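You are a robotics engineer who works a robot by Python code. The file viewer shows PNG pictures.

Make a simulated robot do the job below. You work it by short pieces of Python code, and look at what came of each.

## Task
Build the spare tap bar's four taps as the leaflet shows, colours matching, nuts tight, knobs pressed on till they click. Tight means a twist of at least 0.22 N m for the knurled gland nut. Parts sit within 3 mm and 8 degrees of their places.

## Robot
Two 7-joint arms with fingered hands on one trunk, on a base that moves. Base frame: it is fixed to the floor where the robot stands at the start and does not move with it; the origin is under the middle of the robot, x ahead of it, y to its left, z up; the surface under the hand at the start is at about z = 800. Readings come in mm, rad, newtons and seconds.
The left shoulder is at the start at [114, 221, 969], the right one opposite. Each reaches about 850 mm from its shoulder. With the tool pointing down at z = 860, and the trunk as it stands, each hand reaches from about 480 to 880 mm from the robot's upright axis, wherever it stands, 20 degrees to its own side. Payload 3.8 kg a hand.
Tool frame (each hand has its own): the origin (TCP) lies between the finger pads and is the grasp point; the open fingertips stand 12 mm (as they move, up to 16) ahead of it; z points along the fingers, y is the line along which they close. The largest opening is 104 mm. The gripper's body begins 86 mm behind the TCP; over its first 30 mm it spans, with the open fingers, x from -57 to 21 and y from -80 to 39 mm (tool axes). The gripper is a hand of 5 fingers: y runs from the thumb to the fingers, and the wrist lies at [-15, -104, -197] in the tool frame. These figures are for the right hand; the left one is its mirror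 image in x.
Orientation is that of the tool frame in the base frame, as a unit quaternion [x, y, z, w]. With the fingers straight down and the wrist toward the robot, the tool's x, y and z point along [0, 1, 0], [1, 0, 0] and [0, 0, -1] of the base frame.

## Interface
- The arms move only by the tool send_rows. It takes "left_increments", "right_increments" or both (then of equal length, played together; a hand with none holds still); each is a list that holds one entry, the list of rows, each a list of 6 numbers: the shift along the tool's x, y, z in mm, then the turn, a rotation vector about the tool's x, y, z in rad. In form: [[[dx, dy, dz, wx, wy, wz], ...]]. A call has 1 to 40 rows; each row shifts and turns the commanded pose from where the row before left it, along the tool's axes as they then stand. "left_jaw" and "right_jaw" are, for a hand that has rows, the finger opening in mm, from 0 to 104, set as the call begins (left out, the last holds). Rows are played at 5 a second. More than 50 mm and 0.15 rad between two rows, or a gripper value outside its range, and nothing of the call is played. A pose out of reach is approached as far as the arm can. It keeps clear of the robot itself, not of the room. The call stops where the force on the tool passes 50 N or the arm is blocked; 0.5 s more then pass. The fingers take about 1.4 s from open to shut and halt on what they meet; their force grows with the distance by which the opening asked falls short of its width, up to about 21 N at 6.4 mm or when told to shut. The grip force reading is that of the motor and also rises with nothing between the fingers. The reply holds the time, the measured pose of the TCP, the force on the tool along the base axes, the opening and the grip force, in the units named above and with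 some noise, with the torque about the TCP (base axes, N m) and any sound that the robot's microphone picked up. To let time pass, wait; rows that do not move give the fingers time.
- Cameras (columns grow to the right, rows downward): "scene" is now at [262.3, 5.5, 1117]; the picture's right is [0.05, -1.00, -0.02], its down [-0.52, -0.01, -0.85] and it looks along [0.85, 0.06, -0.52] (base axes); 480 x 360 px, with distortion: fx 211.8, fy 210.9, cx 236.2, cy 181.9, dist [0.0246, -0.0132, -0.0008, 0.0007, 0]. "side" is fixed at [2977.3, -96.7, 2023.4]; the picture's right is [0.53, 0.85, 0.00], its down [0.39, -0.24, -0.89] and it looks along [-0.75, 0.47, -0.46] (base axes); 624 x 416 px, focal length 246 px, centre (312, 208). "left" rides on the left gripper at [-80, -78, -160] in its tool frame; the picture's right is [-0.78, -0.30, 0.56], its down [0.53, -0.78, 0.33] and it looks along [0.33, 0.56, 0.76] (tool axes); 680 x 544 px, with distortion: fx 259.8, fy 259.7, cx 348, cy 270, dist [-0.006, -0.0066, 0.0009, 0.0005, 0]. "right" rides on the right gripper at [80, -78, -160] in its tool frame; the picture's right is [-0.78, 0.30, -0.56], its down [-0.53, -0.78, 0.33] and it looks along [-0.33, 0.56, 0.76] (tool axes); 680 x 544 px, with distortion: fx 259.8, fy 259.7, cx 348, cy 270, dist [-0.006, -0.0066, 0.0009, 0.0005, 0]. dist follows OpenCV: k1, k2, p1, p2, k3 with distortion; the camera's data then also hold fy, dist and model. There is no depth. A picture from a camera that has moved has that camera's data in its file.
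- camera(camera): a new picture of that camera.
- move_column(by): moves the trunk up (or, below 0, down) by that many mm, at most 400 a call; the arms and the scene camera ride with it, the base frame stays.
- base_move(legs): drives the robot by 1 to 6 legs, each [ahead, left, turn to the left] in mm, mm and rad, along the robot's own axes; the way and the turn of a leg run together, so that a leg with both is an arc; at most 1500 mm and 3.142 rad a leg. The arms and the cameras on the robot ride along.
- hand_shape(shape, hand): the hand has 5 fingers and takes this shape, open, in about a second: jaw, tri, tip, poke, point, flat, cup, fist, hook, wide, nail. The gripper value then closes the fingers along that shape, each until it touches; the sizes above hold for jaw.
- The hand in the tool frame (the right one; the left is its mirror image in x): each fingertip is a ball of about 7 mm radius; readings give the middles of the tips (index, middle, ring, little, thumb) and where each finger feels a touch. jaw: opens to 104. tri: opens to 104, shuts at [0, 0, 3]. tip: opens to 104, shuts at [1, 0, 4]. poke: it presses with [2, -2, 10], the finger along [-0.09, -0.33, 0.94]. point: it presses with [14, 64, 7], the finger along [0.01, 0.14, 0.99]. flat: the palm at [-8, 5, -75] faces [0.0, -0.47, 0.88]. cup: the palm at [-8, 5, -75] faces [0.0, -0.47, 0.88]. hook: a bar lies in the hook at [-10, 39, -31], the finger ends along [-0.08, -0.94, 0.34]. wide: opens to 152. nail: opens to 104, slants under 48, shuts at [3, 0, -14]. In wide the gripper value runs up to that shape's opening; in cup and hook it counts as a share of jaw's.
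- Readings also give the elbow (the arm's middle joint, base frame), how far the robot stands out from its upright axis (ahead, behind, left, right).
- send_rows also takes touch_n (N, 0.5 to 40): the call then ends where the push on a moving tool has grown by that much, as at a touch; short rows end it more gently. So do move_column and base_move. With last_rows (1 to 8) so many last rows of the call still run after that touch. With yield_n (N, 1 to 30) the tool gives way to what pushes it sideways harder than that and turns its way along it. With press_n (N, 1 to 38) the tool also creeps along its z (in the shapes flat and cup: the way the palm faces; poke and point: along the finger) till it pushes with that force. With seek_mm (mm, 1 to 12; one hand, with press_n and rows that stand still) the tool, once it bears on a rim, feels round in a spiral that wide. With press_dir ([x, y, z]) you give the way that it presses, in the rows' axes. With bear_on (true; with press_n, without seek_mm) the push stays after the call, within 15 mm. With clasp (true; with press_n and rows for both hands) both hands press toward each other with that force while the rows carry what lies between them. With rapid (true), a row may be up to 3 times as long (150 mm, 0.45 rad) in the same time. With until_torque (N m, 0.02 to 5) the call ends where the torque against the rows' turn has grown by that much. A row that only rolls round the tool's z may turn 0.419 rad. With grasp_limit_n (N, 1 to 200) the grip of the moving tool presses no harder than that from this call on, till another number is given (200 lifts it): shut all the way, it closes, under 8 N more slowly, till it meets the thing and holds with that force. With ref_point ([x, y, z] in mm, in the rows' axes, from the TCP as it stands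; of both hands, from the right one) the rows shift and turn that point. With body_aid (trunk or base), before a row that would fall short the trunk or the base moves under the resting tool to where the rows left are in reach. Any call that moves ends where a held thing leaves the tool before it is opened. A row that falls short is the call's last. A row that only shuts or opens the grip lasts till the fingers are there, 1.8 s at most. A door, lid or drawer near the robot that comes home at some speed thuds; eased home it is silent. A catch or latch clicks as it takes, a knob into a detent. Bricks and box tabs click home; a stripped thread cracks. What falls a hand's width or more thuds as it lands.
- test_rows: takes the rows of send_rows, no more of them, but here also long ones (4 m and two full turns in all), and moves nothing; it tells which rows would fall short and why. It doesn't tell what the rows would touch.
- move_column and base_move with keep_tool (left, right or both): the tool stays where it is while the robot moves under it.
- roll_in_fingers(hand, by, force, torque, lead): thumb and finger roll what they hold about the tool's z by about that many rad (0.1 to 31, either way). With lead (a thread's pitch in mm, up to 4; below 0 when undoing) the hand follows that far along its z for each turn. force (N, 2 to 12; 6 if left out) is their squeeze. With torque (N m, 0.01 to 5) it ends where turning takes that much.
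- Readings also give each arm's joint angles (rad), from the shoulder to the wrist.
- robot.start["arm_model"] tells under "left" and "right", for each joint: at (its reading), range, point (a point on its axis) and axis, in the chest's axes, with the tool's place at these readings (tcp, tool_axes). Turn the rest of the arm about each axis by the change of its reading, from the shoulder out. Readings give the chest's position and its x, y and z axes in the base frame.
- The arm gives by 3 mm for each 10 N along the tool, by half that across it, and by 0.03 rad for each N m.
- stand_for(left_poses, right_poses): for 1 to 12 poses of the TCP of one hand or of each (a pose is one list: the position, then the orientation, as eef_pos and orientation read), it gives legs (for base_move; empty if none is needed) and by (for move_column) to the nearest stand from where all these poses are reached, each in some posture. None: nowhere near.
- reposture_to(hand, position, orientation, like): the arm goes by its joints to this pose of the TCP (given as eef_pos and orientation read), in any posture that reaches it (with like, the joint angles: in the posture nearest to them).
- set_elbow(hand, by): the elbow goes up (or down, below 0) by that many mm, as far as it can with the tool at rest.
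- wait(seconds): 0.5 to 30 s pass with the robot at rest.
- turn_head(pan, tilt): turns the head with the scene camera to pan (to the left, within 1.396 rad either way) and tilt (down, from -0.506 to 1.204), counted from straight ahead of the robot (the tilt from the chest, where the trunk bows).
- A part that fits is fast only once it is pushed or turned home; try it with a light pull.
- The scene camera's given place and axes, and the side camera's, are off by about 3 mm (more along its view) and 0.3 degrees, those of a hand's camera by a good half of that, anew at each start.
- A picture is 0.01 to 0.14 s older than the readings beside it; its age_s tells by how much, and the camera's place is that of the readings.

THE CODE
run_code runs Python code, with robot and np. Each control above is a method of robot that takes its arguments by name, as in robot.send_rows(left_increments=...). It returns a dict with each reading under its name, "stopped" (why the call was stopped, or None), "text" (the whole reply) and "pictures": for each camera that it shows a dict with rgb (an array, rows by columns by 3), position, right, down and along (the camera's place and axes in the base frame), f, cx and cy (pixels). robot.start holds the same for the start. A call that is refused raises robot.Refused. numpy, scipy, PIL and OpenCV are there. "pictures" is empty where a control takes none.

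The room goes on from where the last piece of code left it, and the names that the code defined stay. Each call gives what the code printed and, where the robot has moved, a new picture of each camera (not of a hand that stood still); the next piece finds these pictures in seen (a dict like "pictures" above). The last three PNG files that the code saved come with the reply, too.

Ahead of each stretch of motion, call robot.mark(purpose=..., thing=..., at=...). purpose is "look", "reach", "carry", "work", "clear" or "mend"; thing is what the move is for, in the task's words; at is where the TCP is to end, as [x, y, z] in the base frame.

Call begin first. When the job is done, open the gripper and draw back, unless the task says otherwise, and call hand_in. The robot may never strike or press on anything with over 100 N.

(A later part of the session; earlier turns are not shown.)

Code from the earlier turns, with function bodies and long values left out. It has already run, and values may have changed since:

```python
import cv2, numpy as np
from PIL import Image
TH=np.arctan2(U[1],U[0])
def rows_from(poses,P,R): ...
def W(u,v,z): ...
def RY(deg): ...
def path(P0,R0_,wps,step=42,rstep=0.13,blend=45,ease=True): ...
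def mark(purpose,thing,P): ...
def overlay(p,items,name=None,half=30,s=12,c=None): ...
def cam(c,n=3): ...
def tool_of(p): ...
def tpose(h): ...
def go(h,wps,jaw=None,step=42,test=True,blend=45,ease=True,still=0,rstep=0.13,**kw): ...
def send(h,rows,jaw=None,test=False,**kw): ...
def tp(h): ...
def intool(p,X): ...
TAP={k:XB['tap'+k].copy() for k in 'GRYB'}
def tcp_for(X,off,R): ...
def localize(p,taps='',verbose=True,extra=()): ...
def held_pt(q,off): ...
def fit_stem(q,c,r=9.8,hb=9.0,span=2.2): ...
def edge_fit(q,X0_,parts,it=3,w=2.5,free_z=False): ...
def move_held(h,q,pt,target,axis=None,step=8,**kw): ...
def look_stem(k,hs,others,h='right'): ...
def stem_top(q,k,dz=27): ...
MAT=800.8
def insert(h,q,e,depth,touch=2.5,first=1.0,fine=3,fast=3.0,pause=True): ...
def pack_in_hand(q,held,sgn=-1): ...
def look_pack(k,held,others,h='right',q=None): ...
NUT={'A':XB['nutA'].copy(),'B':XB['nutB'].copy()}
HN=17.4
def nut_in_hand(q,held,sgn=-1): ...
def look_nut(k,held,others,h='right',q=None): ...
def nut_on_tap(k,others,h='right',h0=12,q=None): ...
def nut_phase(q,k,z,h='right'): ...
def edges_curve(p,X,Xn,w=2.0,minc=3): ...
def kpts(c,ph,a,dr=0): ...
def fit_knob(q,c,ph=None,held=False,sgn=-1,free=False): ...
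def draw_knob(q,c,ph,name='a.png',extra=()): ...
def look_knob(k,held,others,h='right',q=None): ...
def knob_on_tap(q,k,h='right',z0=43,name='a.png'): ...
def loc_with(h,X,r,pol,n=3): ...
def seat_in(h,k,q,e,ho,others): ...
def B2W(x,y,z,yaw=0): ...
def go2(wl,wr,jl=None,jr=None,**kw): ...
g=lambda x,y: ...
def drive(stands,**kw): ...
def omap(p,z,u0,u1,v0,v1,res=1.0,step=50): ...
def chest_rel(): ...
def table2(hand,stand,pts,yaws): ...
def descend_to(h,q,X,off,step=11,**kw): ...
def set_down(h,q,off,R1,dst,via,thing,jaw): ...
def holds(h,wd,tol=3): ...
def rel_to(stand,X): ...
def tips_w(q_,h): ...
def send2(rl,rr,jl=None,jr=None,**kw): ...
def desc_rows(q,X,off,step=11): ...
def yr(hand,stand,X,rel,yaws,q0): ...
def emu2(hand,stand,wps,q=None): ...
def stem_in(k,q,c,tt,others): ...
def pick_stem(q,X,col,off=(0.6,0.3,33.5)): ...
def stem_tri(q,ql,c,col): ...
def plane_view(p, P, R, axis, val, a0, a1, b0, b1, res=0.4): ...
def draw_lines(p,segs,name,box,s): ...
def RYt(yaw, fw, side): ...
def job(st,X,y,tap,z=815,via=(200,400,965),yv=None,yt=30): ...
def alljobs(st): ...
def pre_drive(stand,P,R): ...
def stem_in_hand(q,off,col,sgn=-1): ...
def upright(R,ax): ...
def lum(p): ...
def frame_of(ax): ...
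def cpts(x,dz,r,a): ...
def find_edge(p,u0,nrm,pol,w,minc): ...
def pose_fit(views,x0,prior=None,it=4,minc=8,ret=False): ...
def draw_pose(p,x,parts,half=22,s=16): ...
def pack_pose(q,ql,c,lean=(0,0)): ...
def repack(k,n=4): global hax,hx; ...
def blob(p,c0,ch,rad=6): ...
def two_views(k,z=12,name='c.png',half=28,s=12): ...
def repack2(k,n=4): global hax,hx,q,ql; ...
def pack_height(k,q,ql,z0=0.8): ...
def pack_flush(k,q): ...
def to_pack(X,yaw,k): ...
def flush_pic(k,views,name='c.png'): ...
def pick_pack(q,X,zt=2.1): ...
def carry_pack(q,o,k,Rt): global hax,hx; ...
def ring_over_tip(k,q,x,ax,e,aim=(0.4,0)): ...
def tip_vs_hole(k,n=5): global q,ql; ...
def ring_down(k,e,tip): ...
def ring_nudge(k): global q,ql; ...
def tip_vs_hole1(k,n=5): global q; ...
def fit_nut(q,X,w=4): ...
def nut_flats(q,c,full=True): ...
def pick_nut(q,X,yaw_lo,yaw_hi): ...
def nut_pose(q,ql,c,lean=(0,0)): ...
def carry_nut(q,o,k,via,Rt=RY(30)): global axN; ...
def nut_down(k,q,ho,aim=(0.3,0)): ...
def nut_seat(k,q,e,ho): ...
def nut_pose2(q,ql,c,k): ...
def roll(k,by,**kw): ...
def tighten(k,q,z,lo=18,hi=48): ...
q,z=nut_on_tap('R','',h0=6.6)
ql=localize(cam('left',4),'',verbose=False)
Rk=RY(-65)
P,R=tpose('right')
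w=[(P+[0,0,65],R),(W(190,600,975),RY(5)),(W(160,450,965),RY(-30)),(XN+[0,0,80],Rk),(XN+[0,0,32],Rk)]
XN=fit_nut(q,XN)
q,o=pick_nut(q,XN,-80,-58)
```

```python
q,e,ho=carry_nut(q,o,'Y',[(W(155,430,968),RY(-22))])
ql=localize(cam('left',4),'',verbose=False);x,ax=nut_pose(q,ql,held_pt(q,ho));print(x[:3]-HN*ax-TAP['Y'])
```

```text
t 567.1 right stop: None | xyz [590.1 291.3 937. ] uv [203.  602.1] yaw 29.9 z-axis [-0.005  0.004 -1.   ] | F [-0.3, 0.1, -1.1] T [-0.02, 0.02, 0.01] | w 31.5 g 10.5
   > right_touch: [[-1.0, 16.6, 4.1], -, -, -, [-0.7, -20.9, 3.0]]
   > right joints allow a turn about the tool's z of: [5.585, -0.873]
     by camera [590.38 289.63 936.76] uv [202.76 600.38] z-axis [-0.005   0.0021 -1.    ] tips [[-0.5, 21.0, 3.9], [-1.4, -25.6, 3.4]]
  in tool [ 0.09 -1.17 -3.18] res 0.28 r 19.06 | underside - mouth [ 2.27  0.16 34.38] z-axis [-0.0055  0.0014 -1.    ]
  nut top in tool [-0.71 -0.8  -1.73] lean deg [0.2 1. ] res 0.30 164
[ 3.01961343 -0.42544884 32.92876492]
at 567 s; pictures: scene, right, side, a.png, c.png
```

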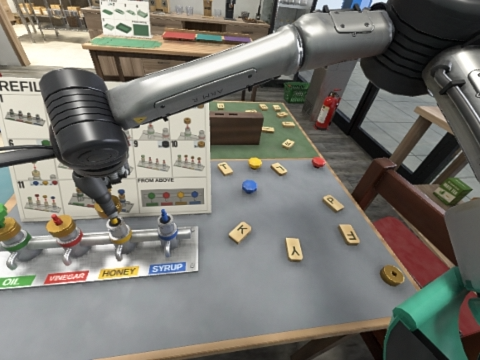

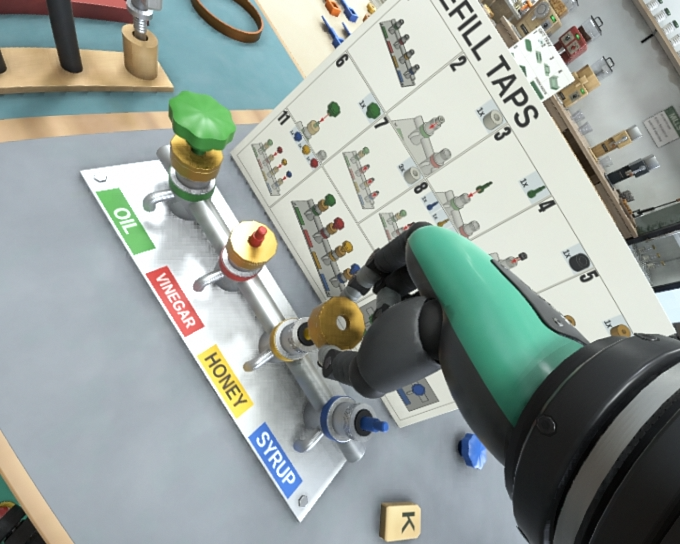

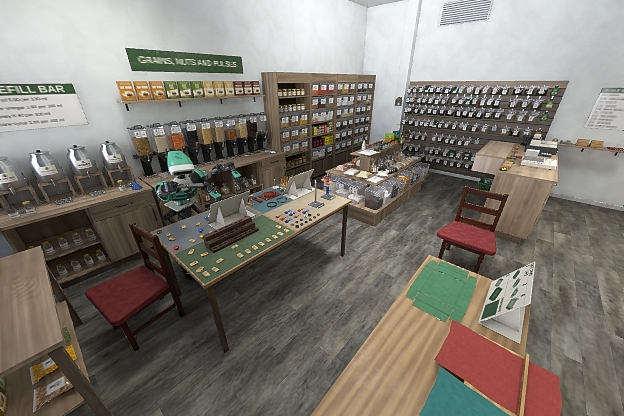

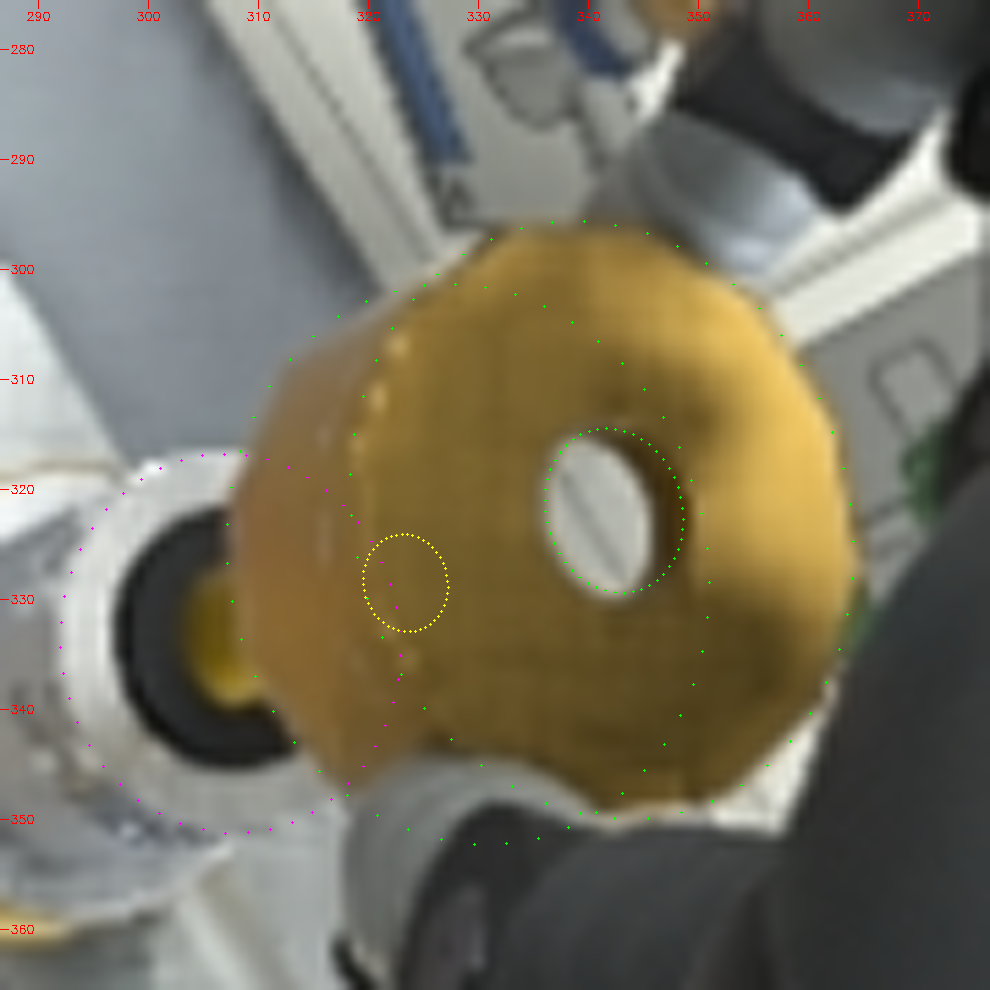

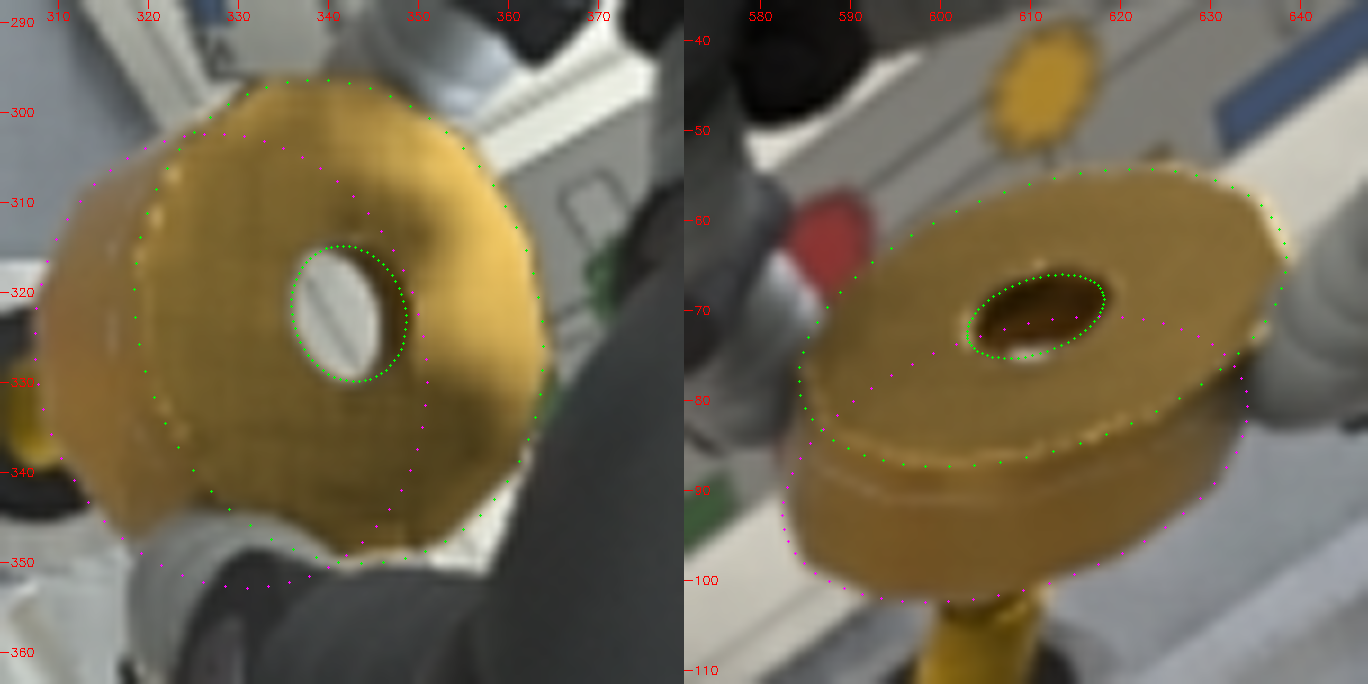

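```python
ho=ho*0.3+0.7*intool(q,x[:3])
r,q,e,ho,t=nut_down('Y',q,ho,aim=(0.3,0.0))
def hole_tip(k,ho,zt=27.8,two=True):
    global q,ql
    q=localize(cam('right',6),'',verbose=False);ql=localize(cam('left',6),'',verbose=False) if two else None
    c=held_pt(q,ho)
    if two: c=nut_pose2(q,ql,c,k)[:3]
    else: c=nut_in_hand(q,ho)[0];print('  nut top - mouth',np.round(c-TAP[k],2))
    ims=[]
    for p in ((q,ql) if two else (q,)):
        p2=dict(p);p2['rgb']=np.clip(255*(p['rgb']/230.)**0.8,0,255).astype(np.uint8);p2.pop('rgbf',None)
        ims.append(overlay(p2,[(c,5.4,(0,255,0)),(np.r_[c[:2],TAP[k][2]+zt],3.4,(0,0,255) if k!='B' else (255,255,0))],half=14,s=25))
    Image.fromarray(np.hstack(ims)).save('c.png');return c
c=hole_tip('Y',ho)
```

```text
t 568.7 right stop: None | xyz [587.1 289.8 909.9] uv [199.7 601.5] yaw 29.8 z-axis [ 0.003  0.003 -1.   ] | F [-0.1, 0.5, -1.4] T [-0.01, 0.02, 0.0] | w 31.5 g 10.3
   > right_touch: [[-0.9, 17.3, 3.8], -, -, -, [-1.1, -20.6, 2.6]]
   > right joints allow a turn about the tool's z of: [5.585, -0.873]
     by camera [586.55 290.68 910.03] uv [199.38 602.48] z-axis [ 0.0054  0.0027 -1.    ] tips [[-0.5, 21.0, 3.9], [-1.4, -25.6, 3.4]]
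  in tool [-1.25 -0.09 -2.16] res 0.31 r 19.07 | underside - mouth [1.19 0.01 6.42] z-axis [ 0.0038  0.0025 -1.    ]
  tip - axis [-0.26 -0.11 28.  ]
  nut top - mouth [ 0.32 -0.22 23.65] in tool [-0.78 -0.85 -1.99] lean [-1.4  0.5] res 0.33
at 569 s; pictures: scene, right, side, a.png, c.png
```

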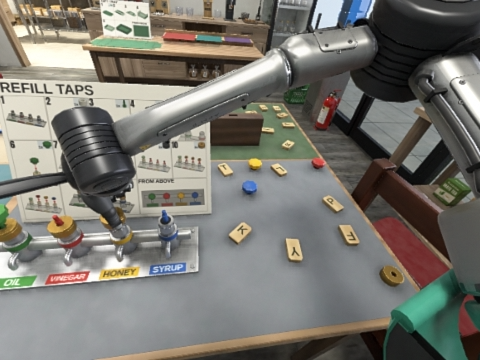

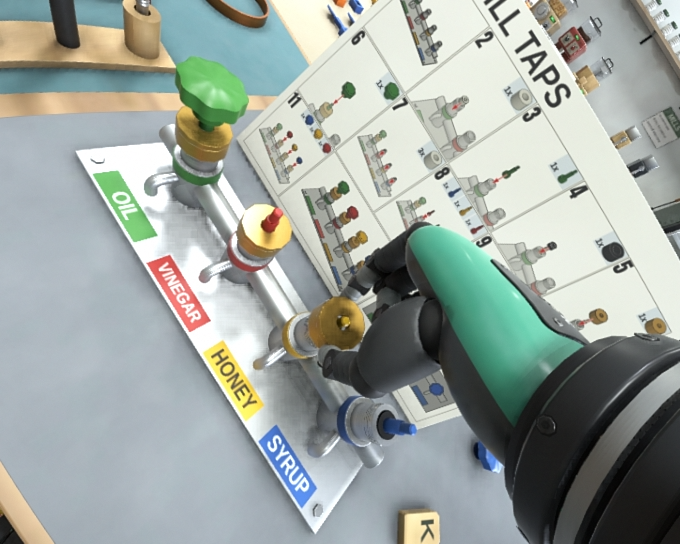

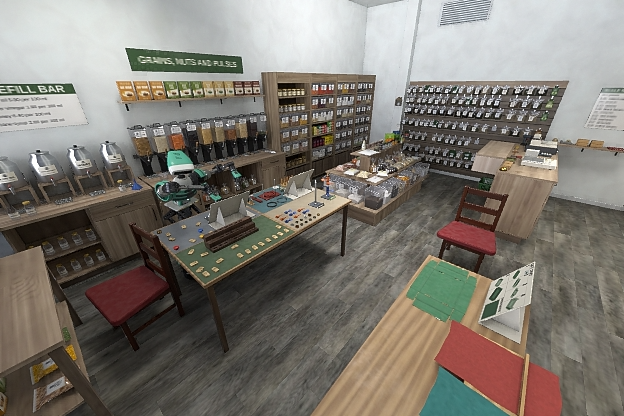

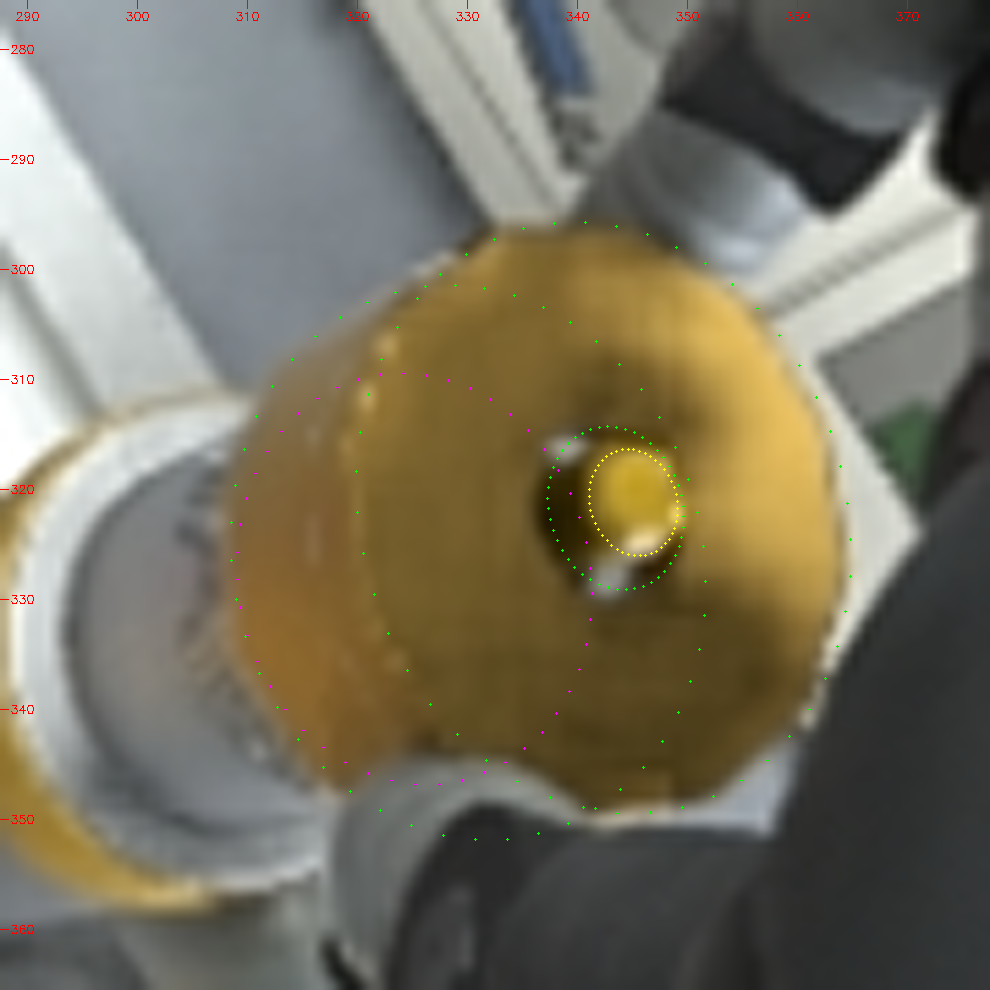

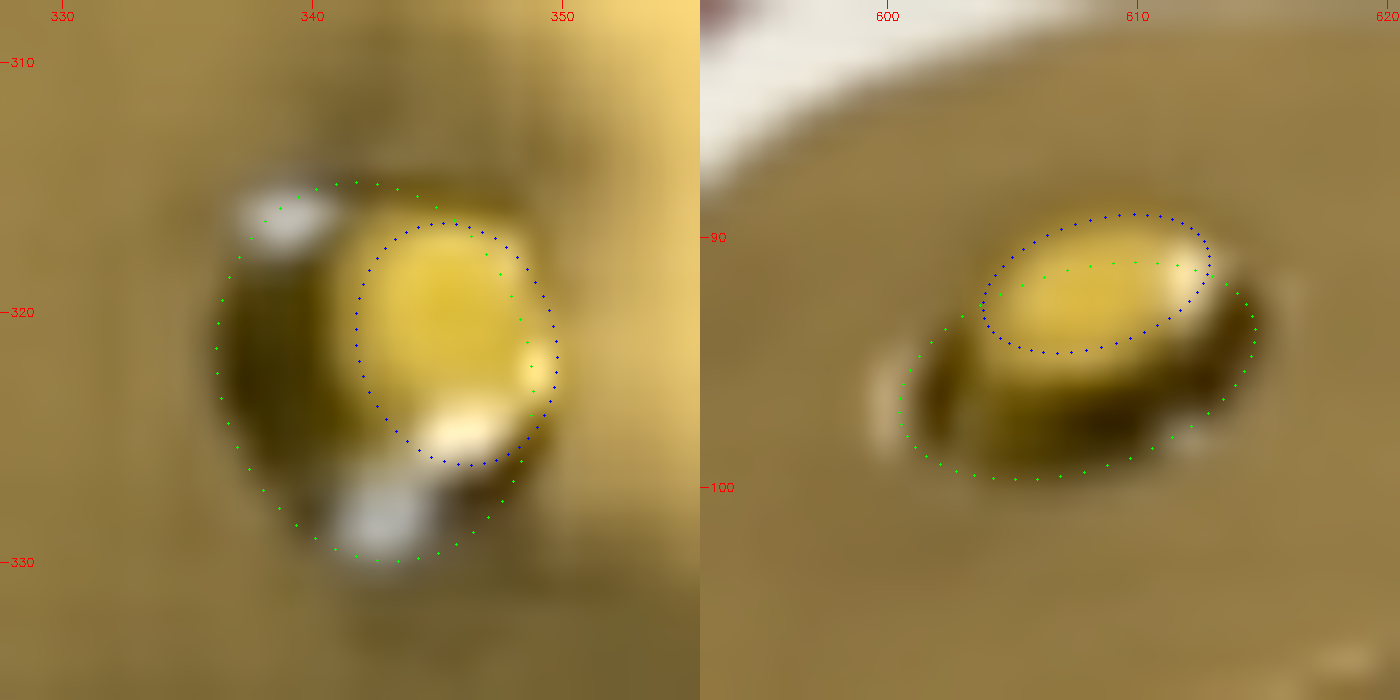

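```python
ho=intool(q,c);R=tool_of(q)[1]
def nut_on(k,d,ho,z):
    R=tool_of(q)[1];n=int(np.ceil((z-3.6+6.0)/1.5))
    r=send('right',[list(R.T@[d[0],d[1],-0.8])+[0,0,0]]+[list(R.T@[0,0,-0.95])+[0,0,0]]*3+[list(R.T@[0,0,-(z-3.6+6.0)/n])+[0,0,0]]*n,touch_n=3)
    q2,e,_=look_nut(k,ho,'');return r,q2,e
r,q,e=nut_on('Y',(-0.15,0.25),ho,c[2]-HN-TAP['Y'][2])
if e[2]<-2: q,z0=nut_on_tap('Y','',h0=13)
```

```text
t 571.1 right stop: stopped in row 10 (right hand): the force on the tool changed by as much as was asked; the commanded pose now lies on the row's line, as far along as the tool got | xyz [586.6 291.  902.9] uv [199.5 602.8] yaw 29.8 z-axis [ 0.003  0.003 -1.   ] | F [0.5, -0.3, 0.6] T [-0.02, 0.01, 0.01] | w 30.4 g 10.5
   > right_touch: [[0.4, 17.9, 3.1], -, -, -, [0.1, -18.8, 3.2]]
   > right joints allow a turn about the tool's z of: [5.585, -0.873]
   > stopped in row 10 (right hand): the force on the tool changed by as much as was asked; the commanded pose now lies on the row's line, as far along as the tool got
     by camera [587.27 291.64 904.34] uv [200.33 603.19] z-axis [ 0.0056  0.0026 -1.    ] tips [[-0.3, 21.6, 4.6], [0.1, -24.3, 3.2]]
  in tool [-0.26  0.57 -1.98] res 0.35 r 19.11 | underside - mouth [ 0.76  2.12 -0.42] z-axis [ 0.0033  0.0023 -1.    ]
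at 571 s; pictures: scene, right, side, a.png
```

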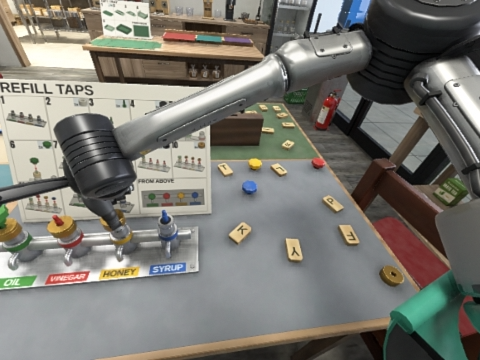

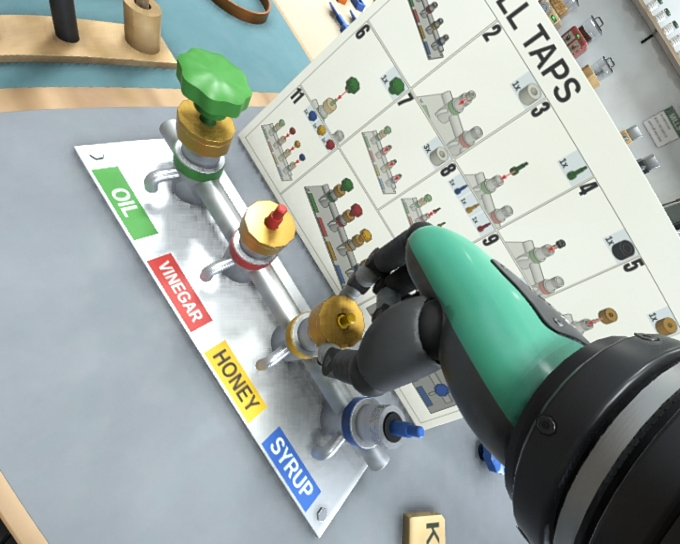

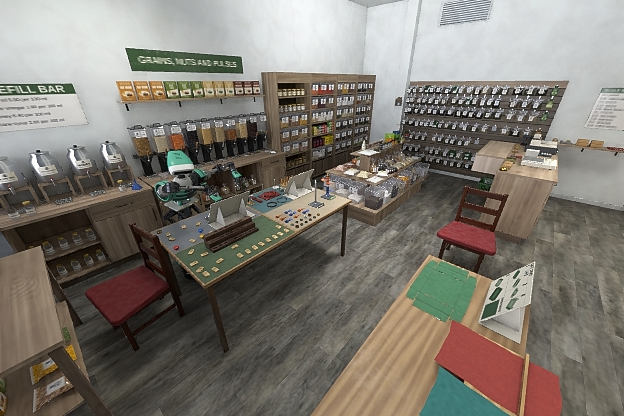

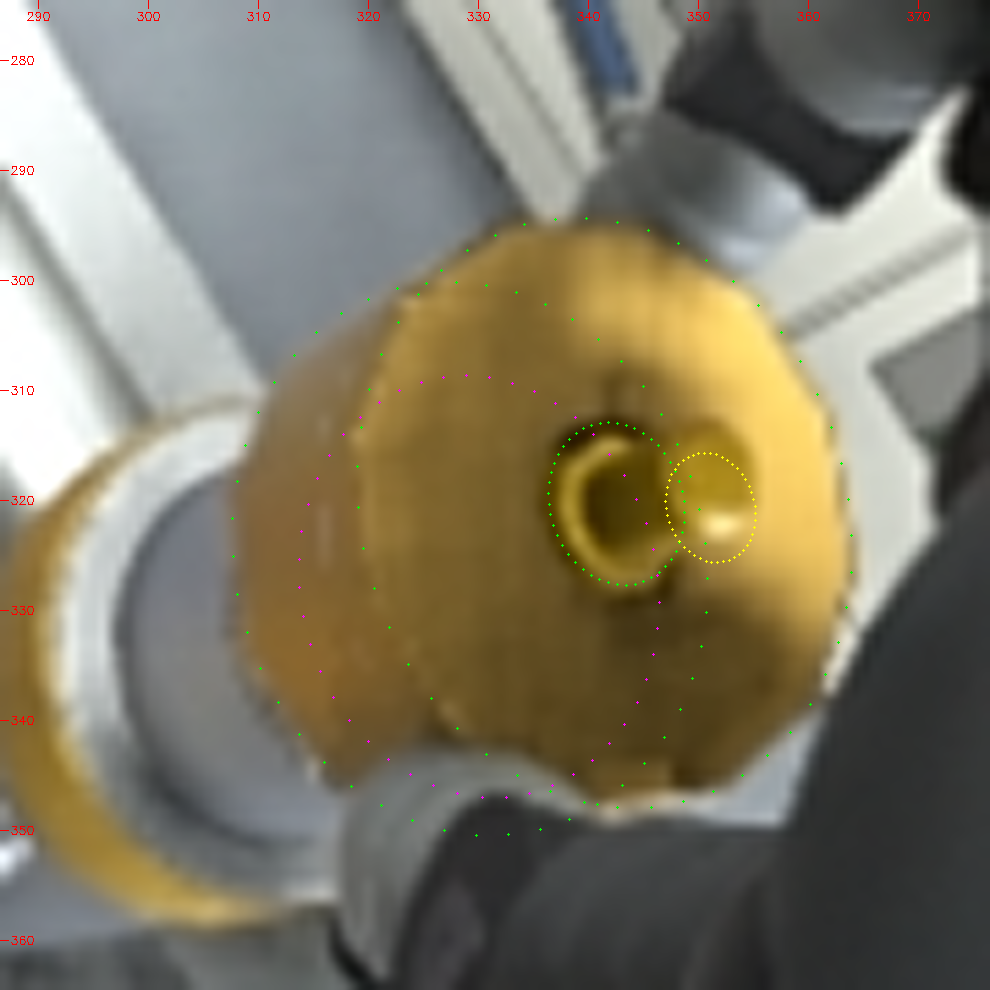

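```python
c=hole_tip('Y',ho);e=c-[0,0,HN]-TAP['Y'];R=tool_of(q)[1];ho=intool(q,c)
mark('mend','knurled gland nut',TAP['Y']+[0,0,11])
rows=[list(R.T@np.r_[-0.3*e[:2],0.9])+[0,0,0],list(R.T@np.r_[-0.5*e[:2],0])+[0,0,0],[0]*6]
r=send('right',rows+[list(R.T@[0,0,-1.0])+[0,0,0]]*7,touch_n=3)
q,e,_=look_nut('Y',ho,'')
if e[2]<-2: q,z0=nut_on_tap('Y','',h0=13)
```

```text
nut top - mouth [ 0.37  1.92 16.65] in tool [-0.12  0.15 -1.65] lean [-0.2  2.1] res 0.33
t 573.9 right stop: stopped in row 10 (right hand): the force on the tool changed by as much as was asked; the commanded pose now lies on the row's line, as far along as the tool got | xyz [587.  290.  898.8] uv [199.6 601.7] yaw 29.8 z-axis [ 0.003  0.003 -1.   ] | F [-0.8, 0.7, 0.2] T [0.02, -0.01, 0.0] | w 30.4 g 10.0
   > right_touch: [[0.0, 17.3, 4.1], -, -, -, [-0.5, -20.0, 3.0]]
   > right joints allow a turn about the tool's z of: [5.411, -0.873]
   > stopped in row 10 (right hand): the force on the tool changed by as much as was asked; the commanded pose now lies on the row's line, as far along as the tool got
     by camera [587.29 288.65 897.66] uv [199.51 600.33] z-axis [ 0.0057  0.0015 -1.    ] tips [[-0.3, 21.6, 4.6], [0.1, -24.3, 3.2]]
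  in tool [-0.12  0.78 -1.65] res 0.26 r 19.36 | underside - mouth [ 0.83  0.48 -5.55] z-axis [ 0.0038  0.003  -1.    ]
  nut top above mouth 13.08 in tool [ 0.15 -0.13 -2.88]
at 574 s; pictures: scene, right, side, c.png, a.png
```

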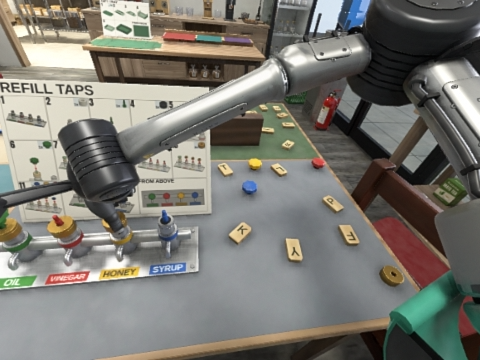

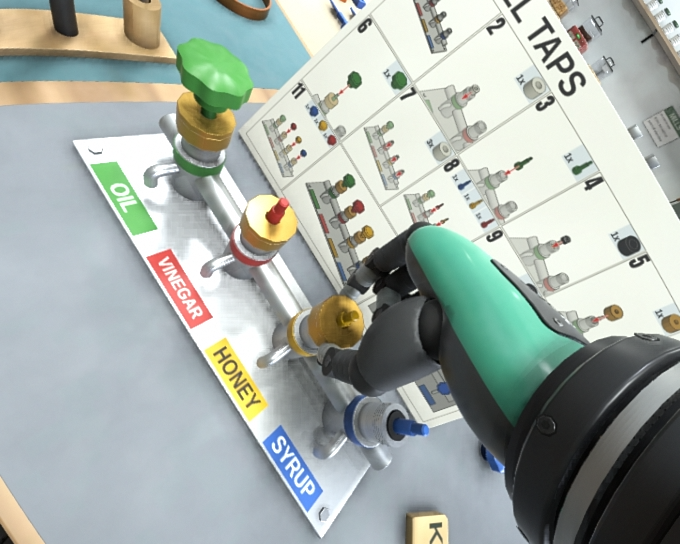

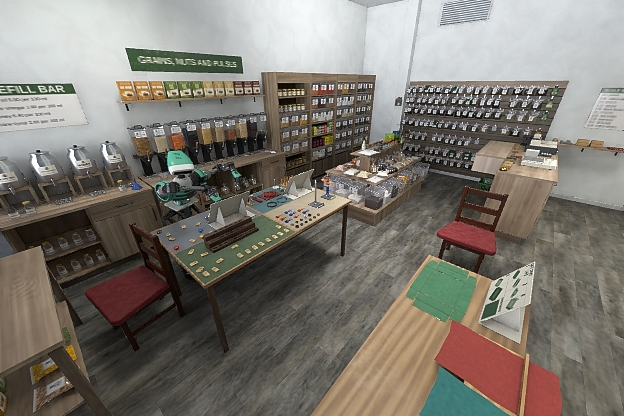

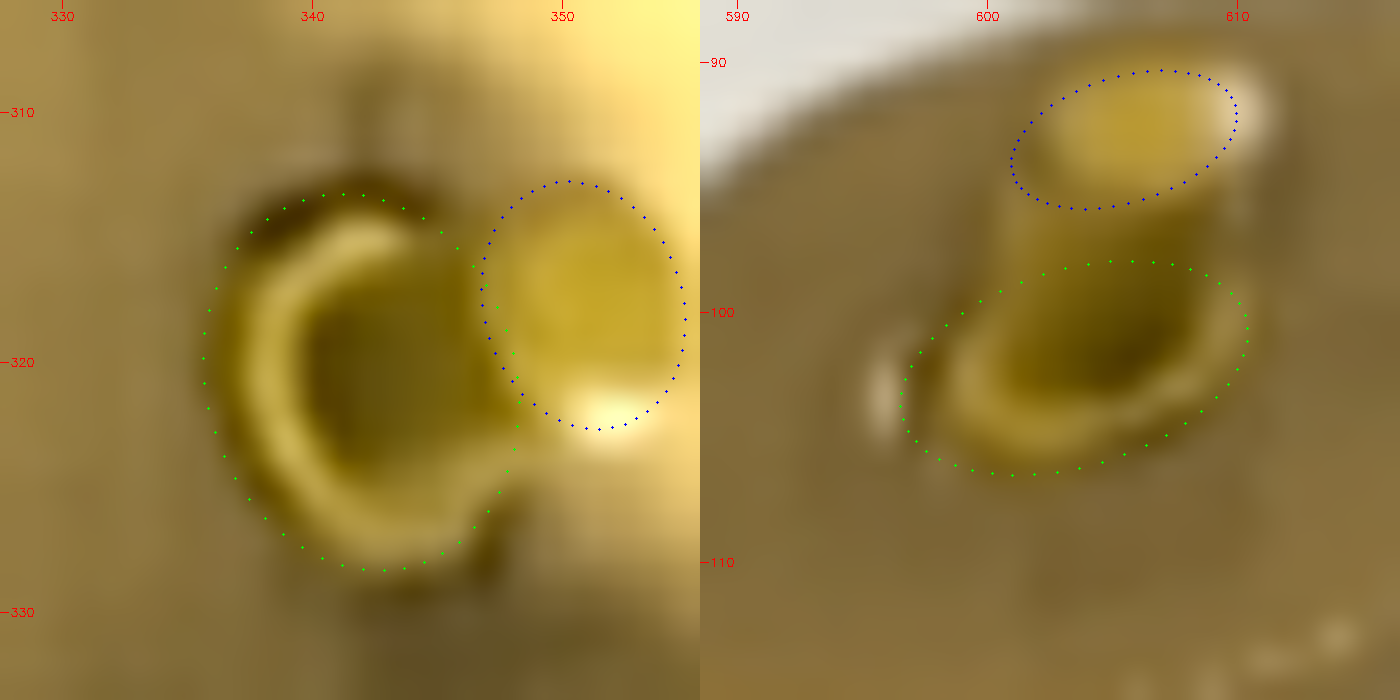

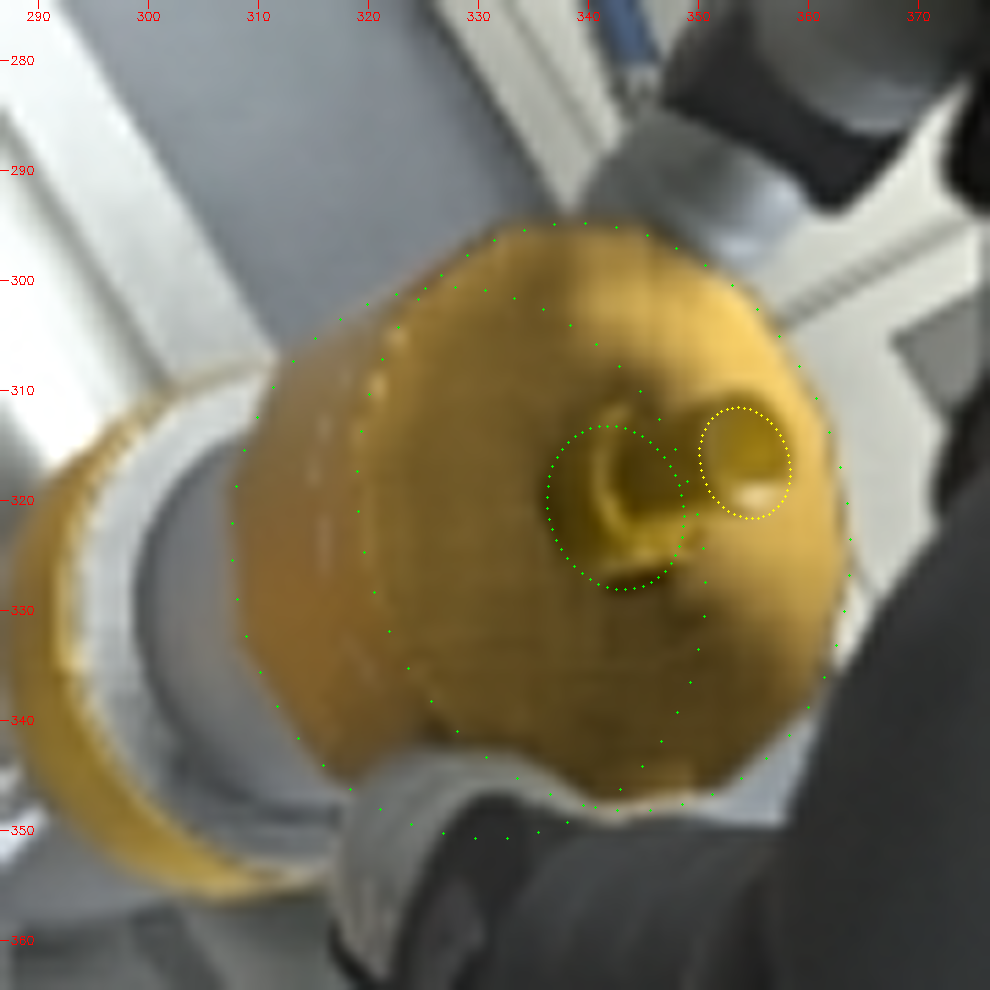

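```python
ph0=nut_phase(q,'Y',z0)
r=roll('Y',14.5)
q,z=nut_on_tap('Y','',h0=z0-5.2);print(ph0,nut_phase(q,'Y',z))
```

```text
t 617.7 right stop: None | xyz [587.6 289.9 893.4] uv [200.2 601.4] yaw 29.6 z-axis [ 0.004  0.005 -1.   ] | F [0.7, 0.2, 0.1] T [0.06, -0.02, 0.03] | w 35.8 g 0.1
   > fingers rolled: 14.521
   > strokes: 22
  nut top above mouth 7.21 in tool [-0.08  0.21 -1.67]
2.5 1.0
at 618 s; pictures: scene, right, side, a.png
```

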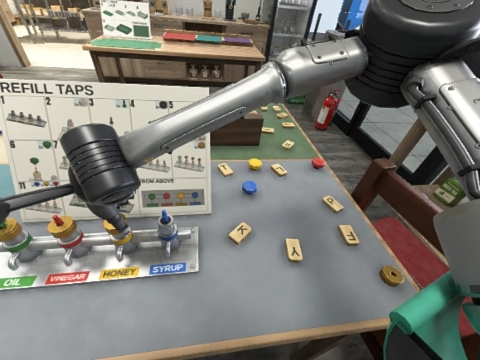

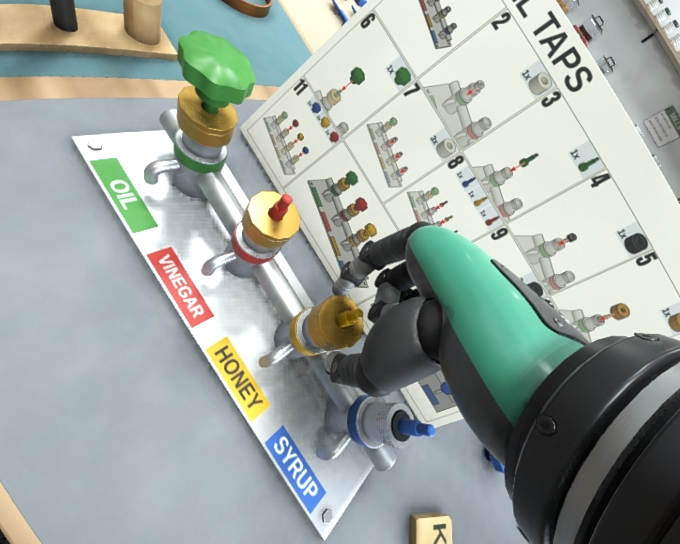

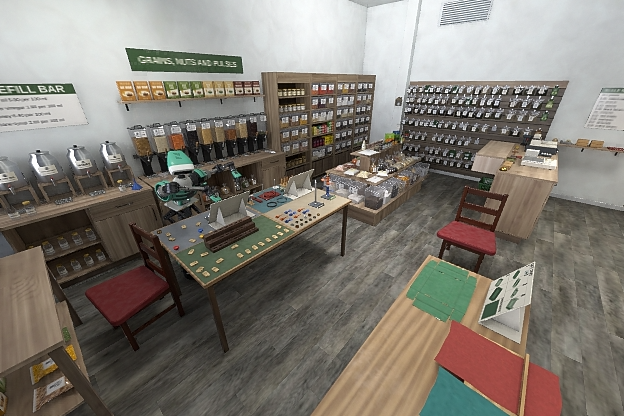

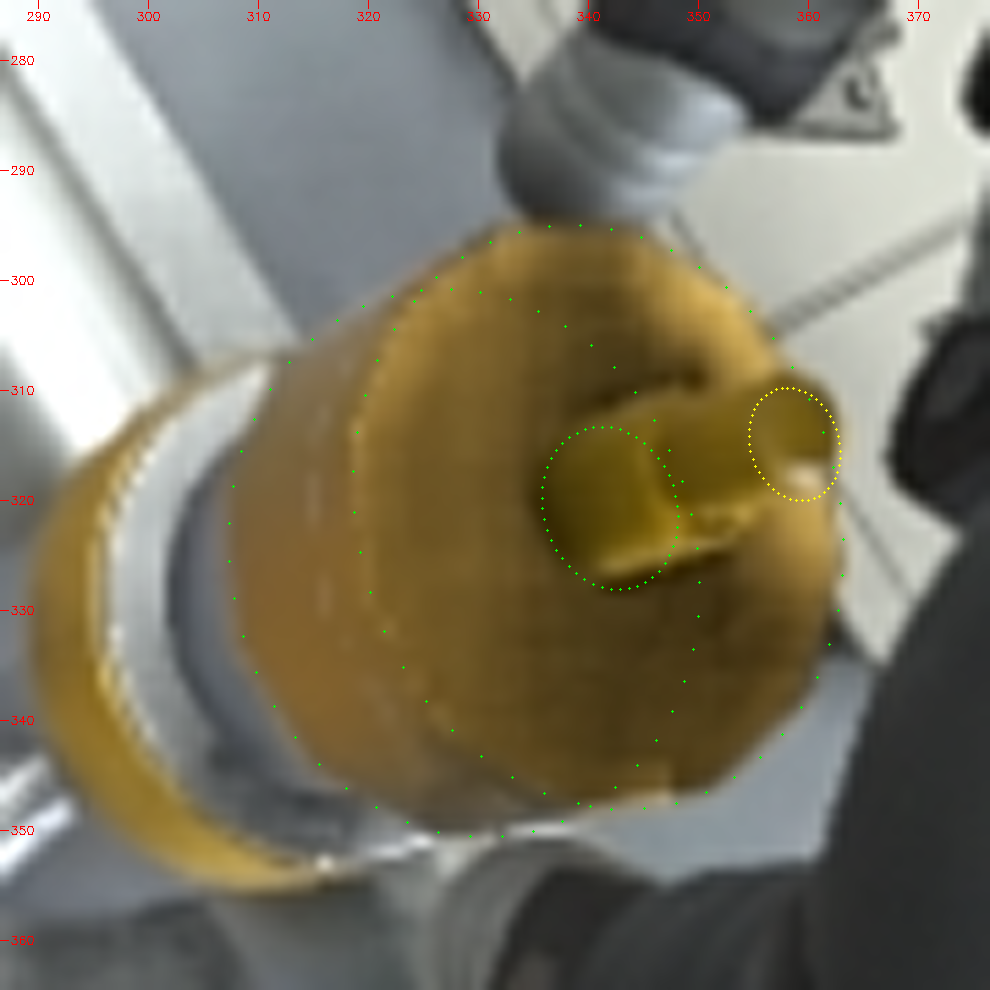

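```python
import inspect
q,z,r=tighten('Y',q,z)
print(r['text'])
```

```text
flats 29.54490169804234 yaw 29.8193569147626 -> 29.54490169804234
t 618.4 right stop: None | xyz [587.5 288.8 892. ] uv [199.8 600.4] yaw 29.9 z-axis [ 0.006  0.004 -1.   ] | F [-0.2, 0.3, 0.0] T [0.02, 0.01, -0.01] | w 48.9 g 0.1
   > right joints allow a turn about the tool's z of: [5.411, -0.873]
     by camera [586.75 288.48 892.12] uv [198.95 600.32] z-axis [ 0.0036  0.0036 -1.    ] tips [[-0.4, 32.1, 4.0], [-0.2, -32.9, 3.4]]
  nut top above mouth 6.99 in tool [-0.1 -0.1 -3.2]
t 619.9 right stop: None | xyz [587.3 289.3 891.8] uv [199.7 600.9] yaw 29.8 z-axis [ 0.007  0.001 -1.   ] | F [1.7, -1.6, 0.3] T [0.01, -0.03, -0.05] | w 32.5 g 21.4
   > left_mean force: [0.03, 0.08, 0.02]
   > right_mean force: [-0.02, -0.26, 0.06]
   > right_touch: [[3.0, 17.6, 3.8], -, -, -, [0.1, -19.0, 2.9]]
   > right joints allow a turn about the tool's z of: [5.411, -0.873]
     by camera [587.61 288.   892.84] uv [199.63 599.61] z-axis [ 0.0065  0.0037 -1.    ] tips [[3.2, 21.7, 4.0], [-0.1, -24.0, 3.3]]
t 628.5 right stop: stopped in row 27 (right hand): the torque grew by the amount asked; the commanded pose is now the measured one | xyz [586.9 286.9 891.6] uv [198.6 598.8] yaw -14.5 z-axis [ 0.007 -0.004 -1.   ] | F [0.2, -2.0, 0.9] T [0.0, 0.0, 0.26] | w 31.7 g 20.6
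   > right_touch: [[1.7, 19.3, 4.0], -, -, -, [2.6, -19.0, 2.9]]
   > right joints allow a turn about the tool's z of: [4.712, -1.571]
   > stopped in row 27 (right hand): the torque grew by the amount asked; the commanded pose is now the measured one
     by camera [586.3  287.16 892.06] uv [198.14 599.18] z-axis [ 0.0048 -0.0033 -1.    ] tips [[3.2, 21.7, 4.0], [2.1, -24.0, 2.8]]
  nut top above mouth 6.37 in tool [ 1.62  0.65 -3.11]
  phase 1.5 -> 24.5
time_s: 628.5
left_eef_pos: [398.9, 544.2, 1029.6]
left_orientation: [0.616, 0.788, -0.003, 0.001]
left_force: [-0.2, -0.7, -0.4]
left_ft_torque: [-0.02, -0.02, 0.0]
left_grip_width: 32.3
left_grasp_force: 0.0
left_shape: tip
left_fingertips: [[0.6, 22.4, 3.6], [8.9, -3.5, -46.6], [25.0, -6.3, -55.9], [35.4, -6.9, -61.4], [0.0, -24.3, 3.9]]
left_joint angles: [1.545, 1.616, -0.939, 2.039, 1.702, -1.281, 0.117]
left_elbow: [-6.2, 465.8, 1109.1]
right_eef_pos: [586.9, 286.9, 891.6]
right_orientation: [0.695, 0.719, 0.001, 0.004]
right_force: [0.2, -2.0, 0.9]
right_ft_torque: [0.0, 0.0, 0.26]
right_grip_width: 31.7
right_grasp_force: 20.6
right_shape: tip
right_fingertips: [[3.2, 21.7, 4.0], [-7.6, -3.4, -58.6], [-24.7, -4.1, -66.1], [-37.2, -5.5, -70.9], [2.1, -24.0, 2.8]]
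right_touch: [[1.7, 19.3, 4.0], -, -, -, [2.6, -19.0, 2.9]]
right_joint angles: [2.182, 0.12, -1.937, 1.803, -1.773, 1.562, -0.937]
right_elbow: [624.7, -6.3, 1203.2]
right joints allow a turn about the tool's z of: [4.712, -1.571]
trunk travel left (down, up): [-177.0, 279.0]
robot x, y, heading: [210.0, -7.2, 0.59]
stands out: [523.0, 364.0, 578.0, 349.0]
chest position: [234.7, 9.5, 1102.4]
chest axes: [[0.815, 0.5428, -0.2026], [-0.5543, 0.8323, 0.0002], [0.1687, 0.1122, 0.9793]]
head pan, tilt: [-0.449, 0.55]
stopped in row 27 (right hand): the torque grew by the amount asked; the commanded pose is now the measured one
at 628 s; pictures: scene, right, side, a.png
```

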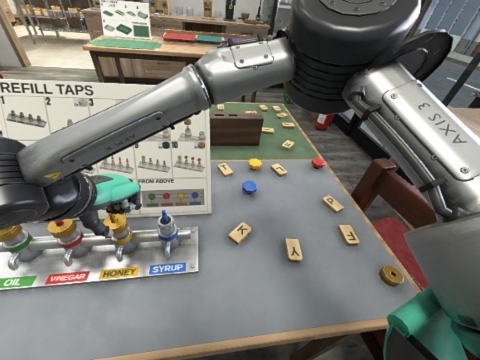

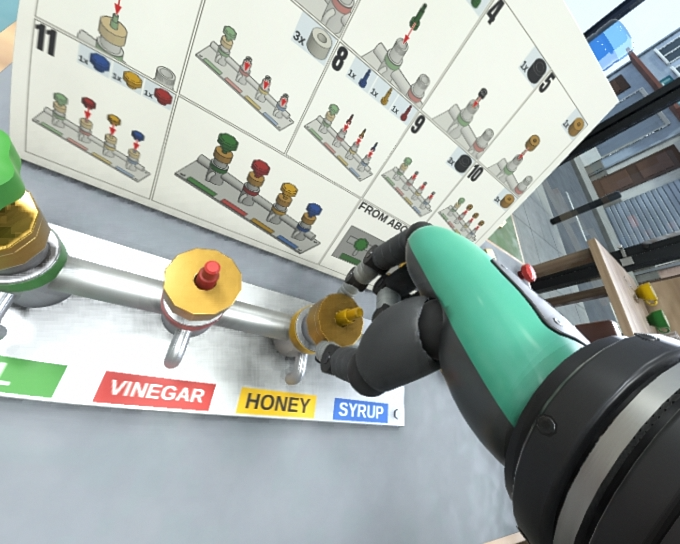

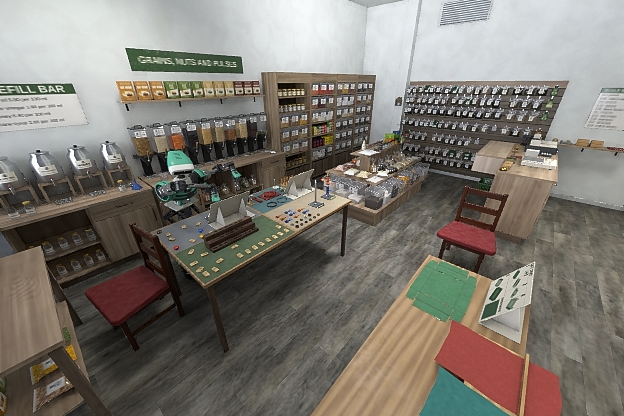

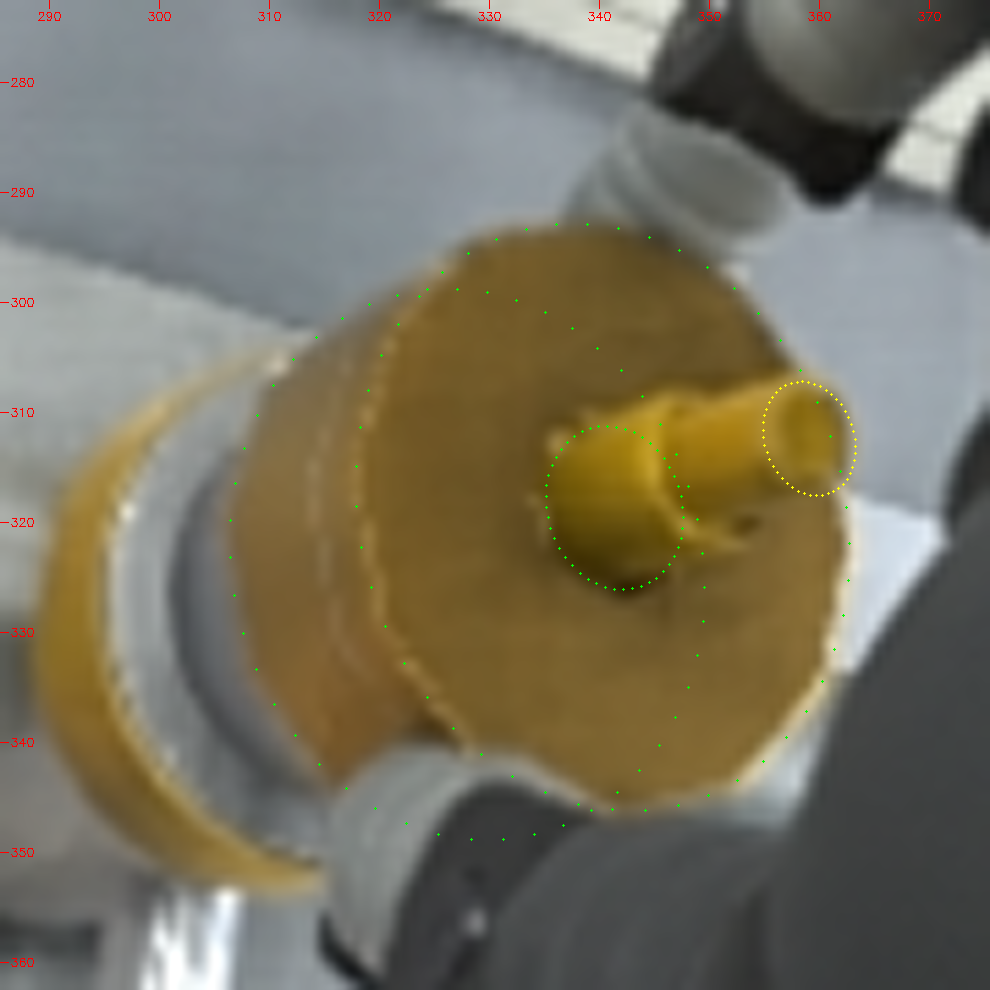

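```python
o=intool(q,TAP['Y']+[0,0,z])
mark('work','knurled gland nut',tool_of(q)[0])
r=send('right',[[0,0,0,0,0,0.015]]*12,until_torque=0.08,ref_point=[float(o[0]),float(o[1]),0])
q,z=nut_on_tap('Y','',h0=z);print(nut_phase(q,'Y',z))
```

```text
t 630.4 right stop: stopped in row 6 (right hand): the torque grew by the amount asked; the commanded pose is now the measured one | xyz [586.  287.  891.2] uv [197.8 599.1] yaw -17.8 z-axis [ 0.003 -0.003 -1.   ] | F [-0.9, -1.3, 0.8] T [-0.04, 0.04, 0.36] | w 29.8 g 21.1
   > right_touch: [[-0.2, 18.8, 2.8], -, -, -, [2.6, -18.1, 3.5]]
   > right joints allow a turn about the tool's z of: [4.712, -1.745]
   > stopped in row 6 (right hand): the torque grew by the amount asked; the commanded pose is now the measured one
     by camera [587.21 287.72 892.47] uv [199.17 599.45] z-axis [ 9.0e-04 -4.6e-03 -1.0e+00] tips [[-0.1, 22.1, 2.8], [2.5, -24.5, 3.6]]
  nut top above mouth 6.29 in tool [ 0.77  0.58 -3.07]
15.0
at 630 s; pictures: scene, right, side, a.png
```

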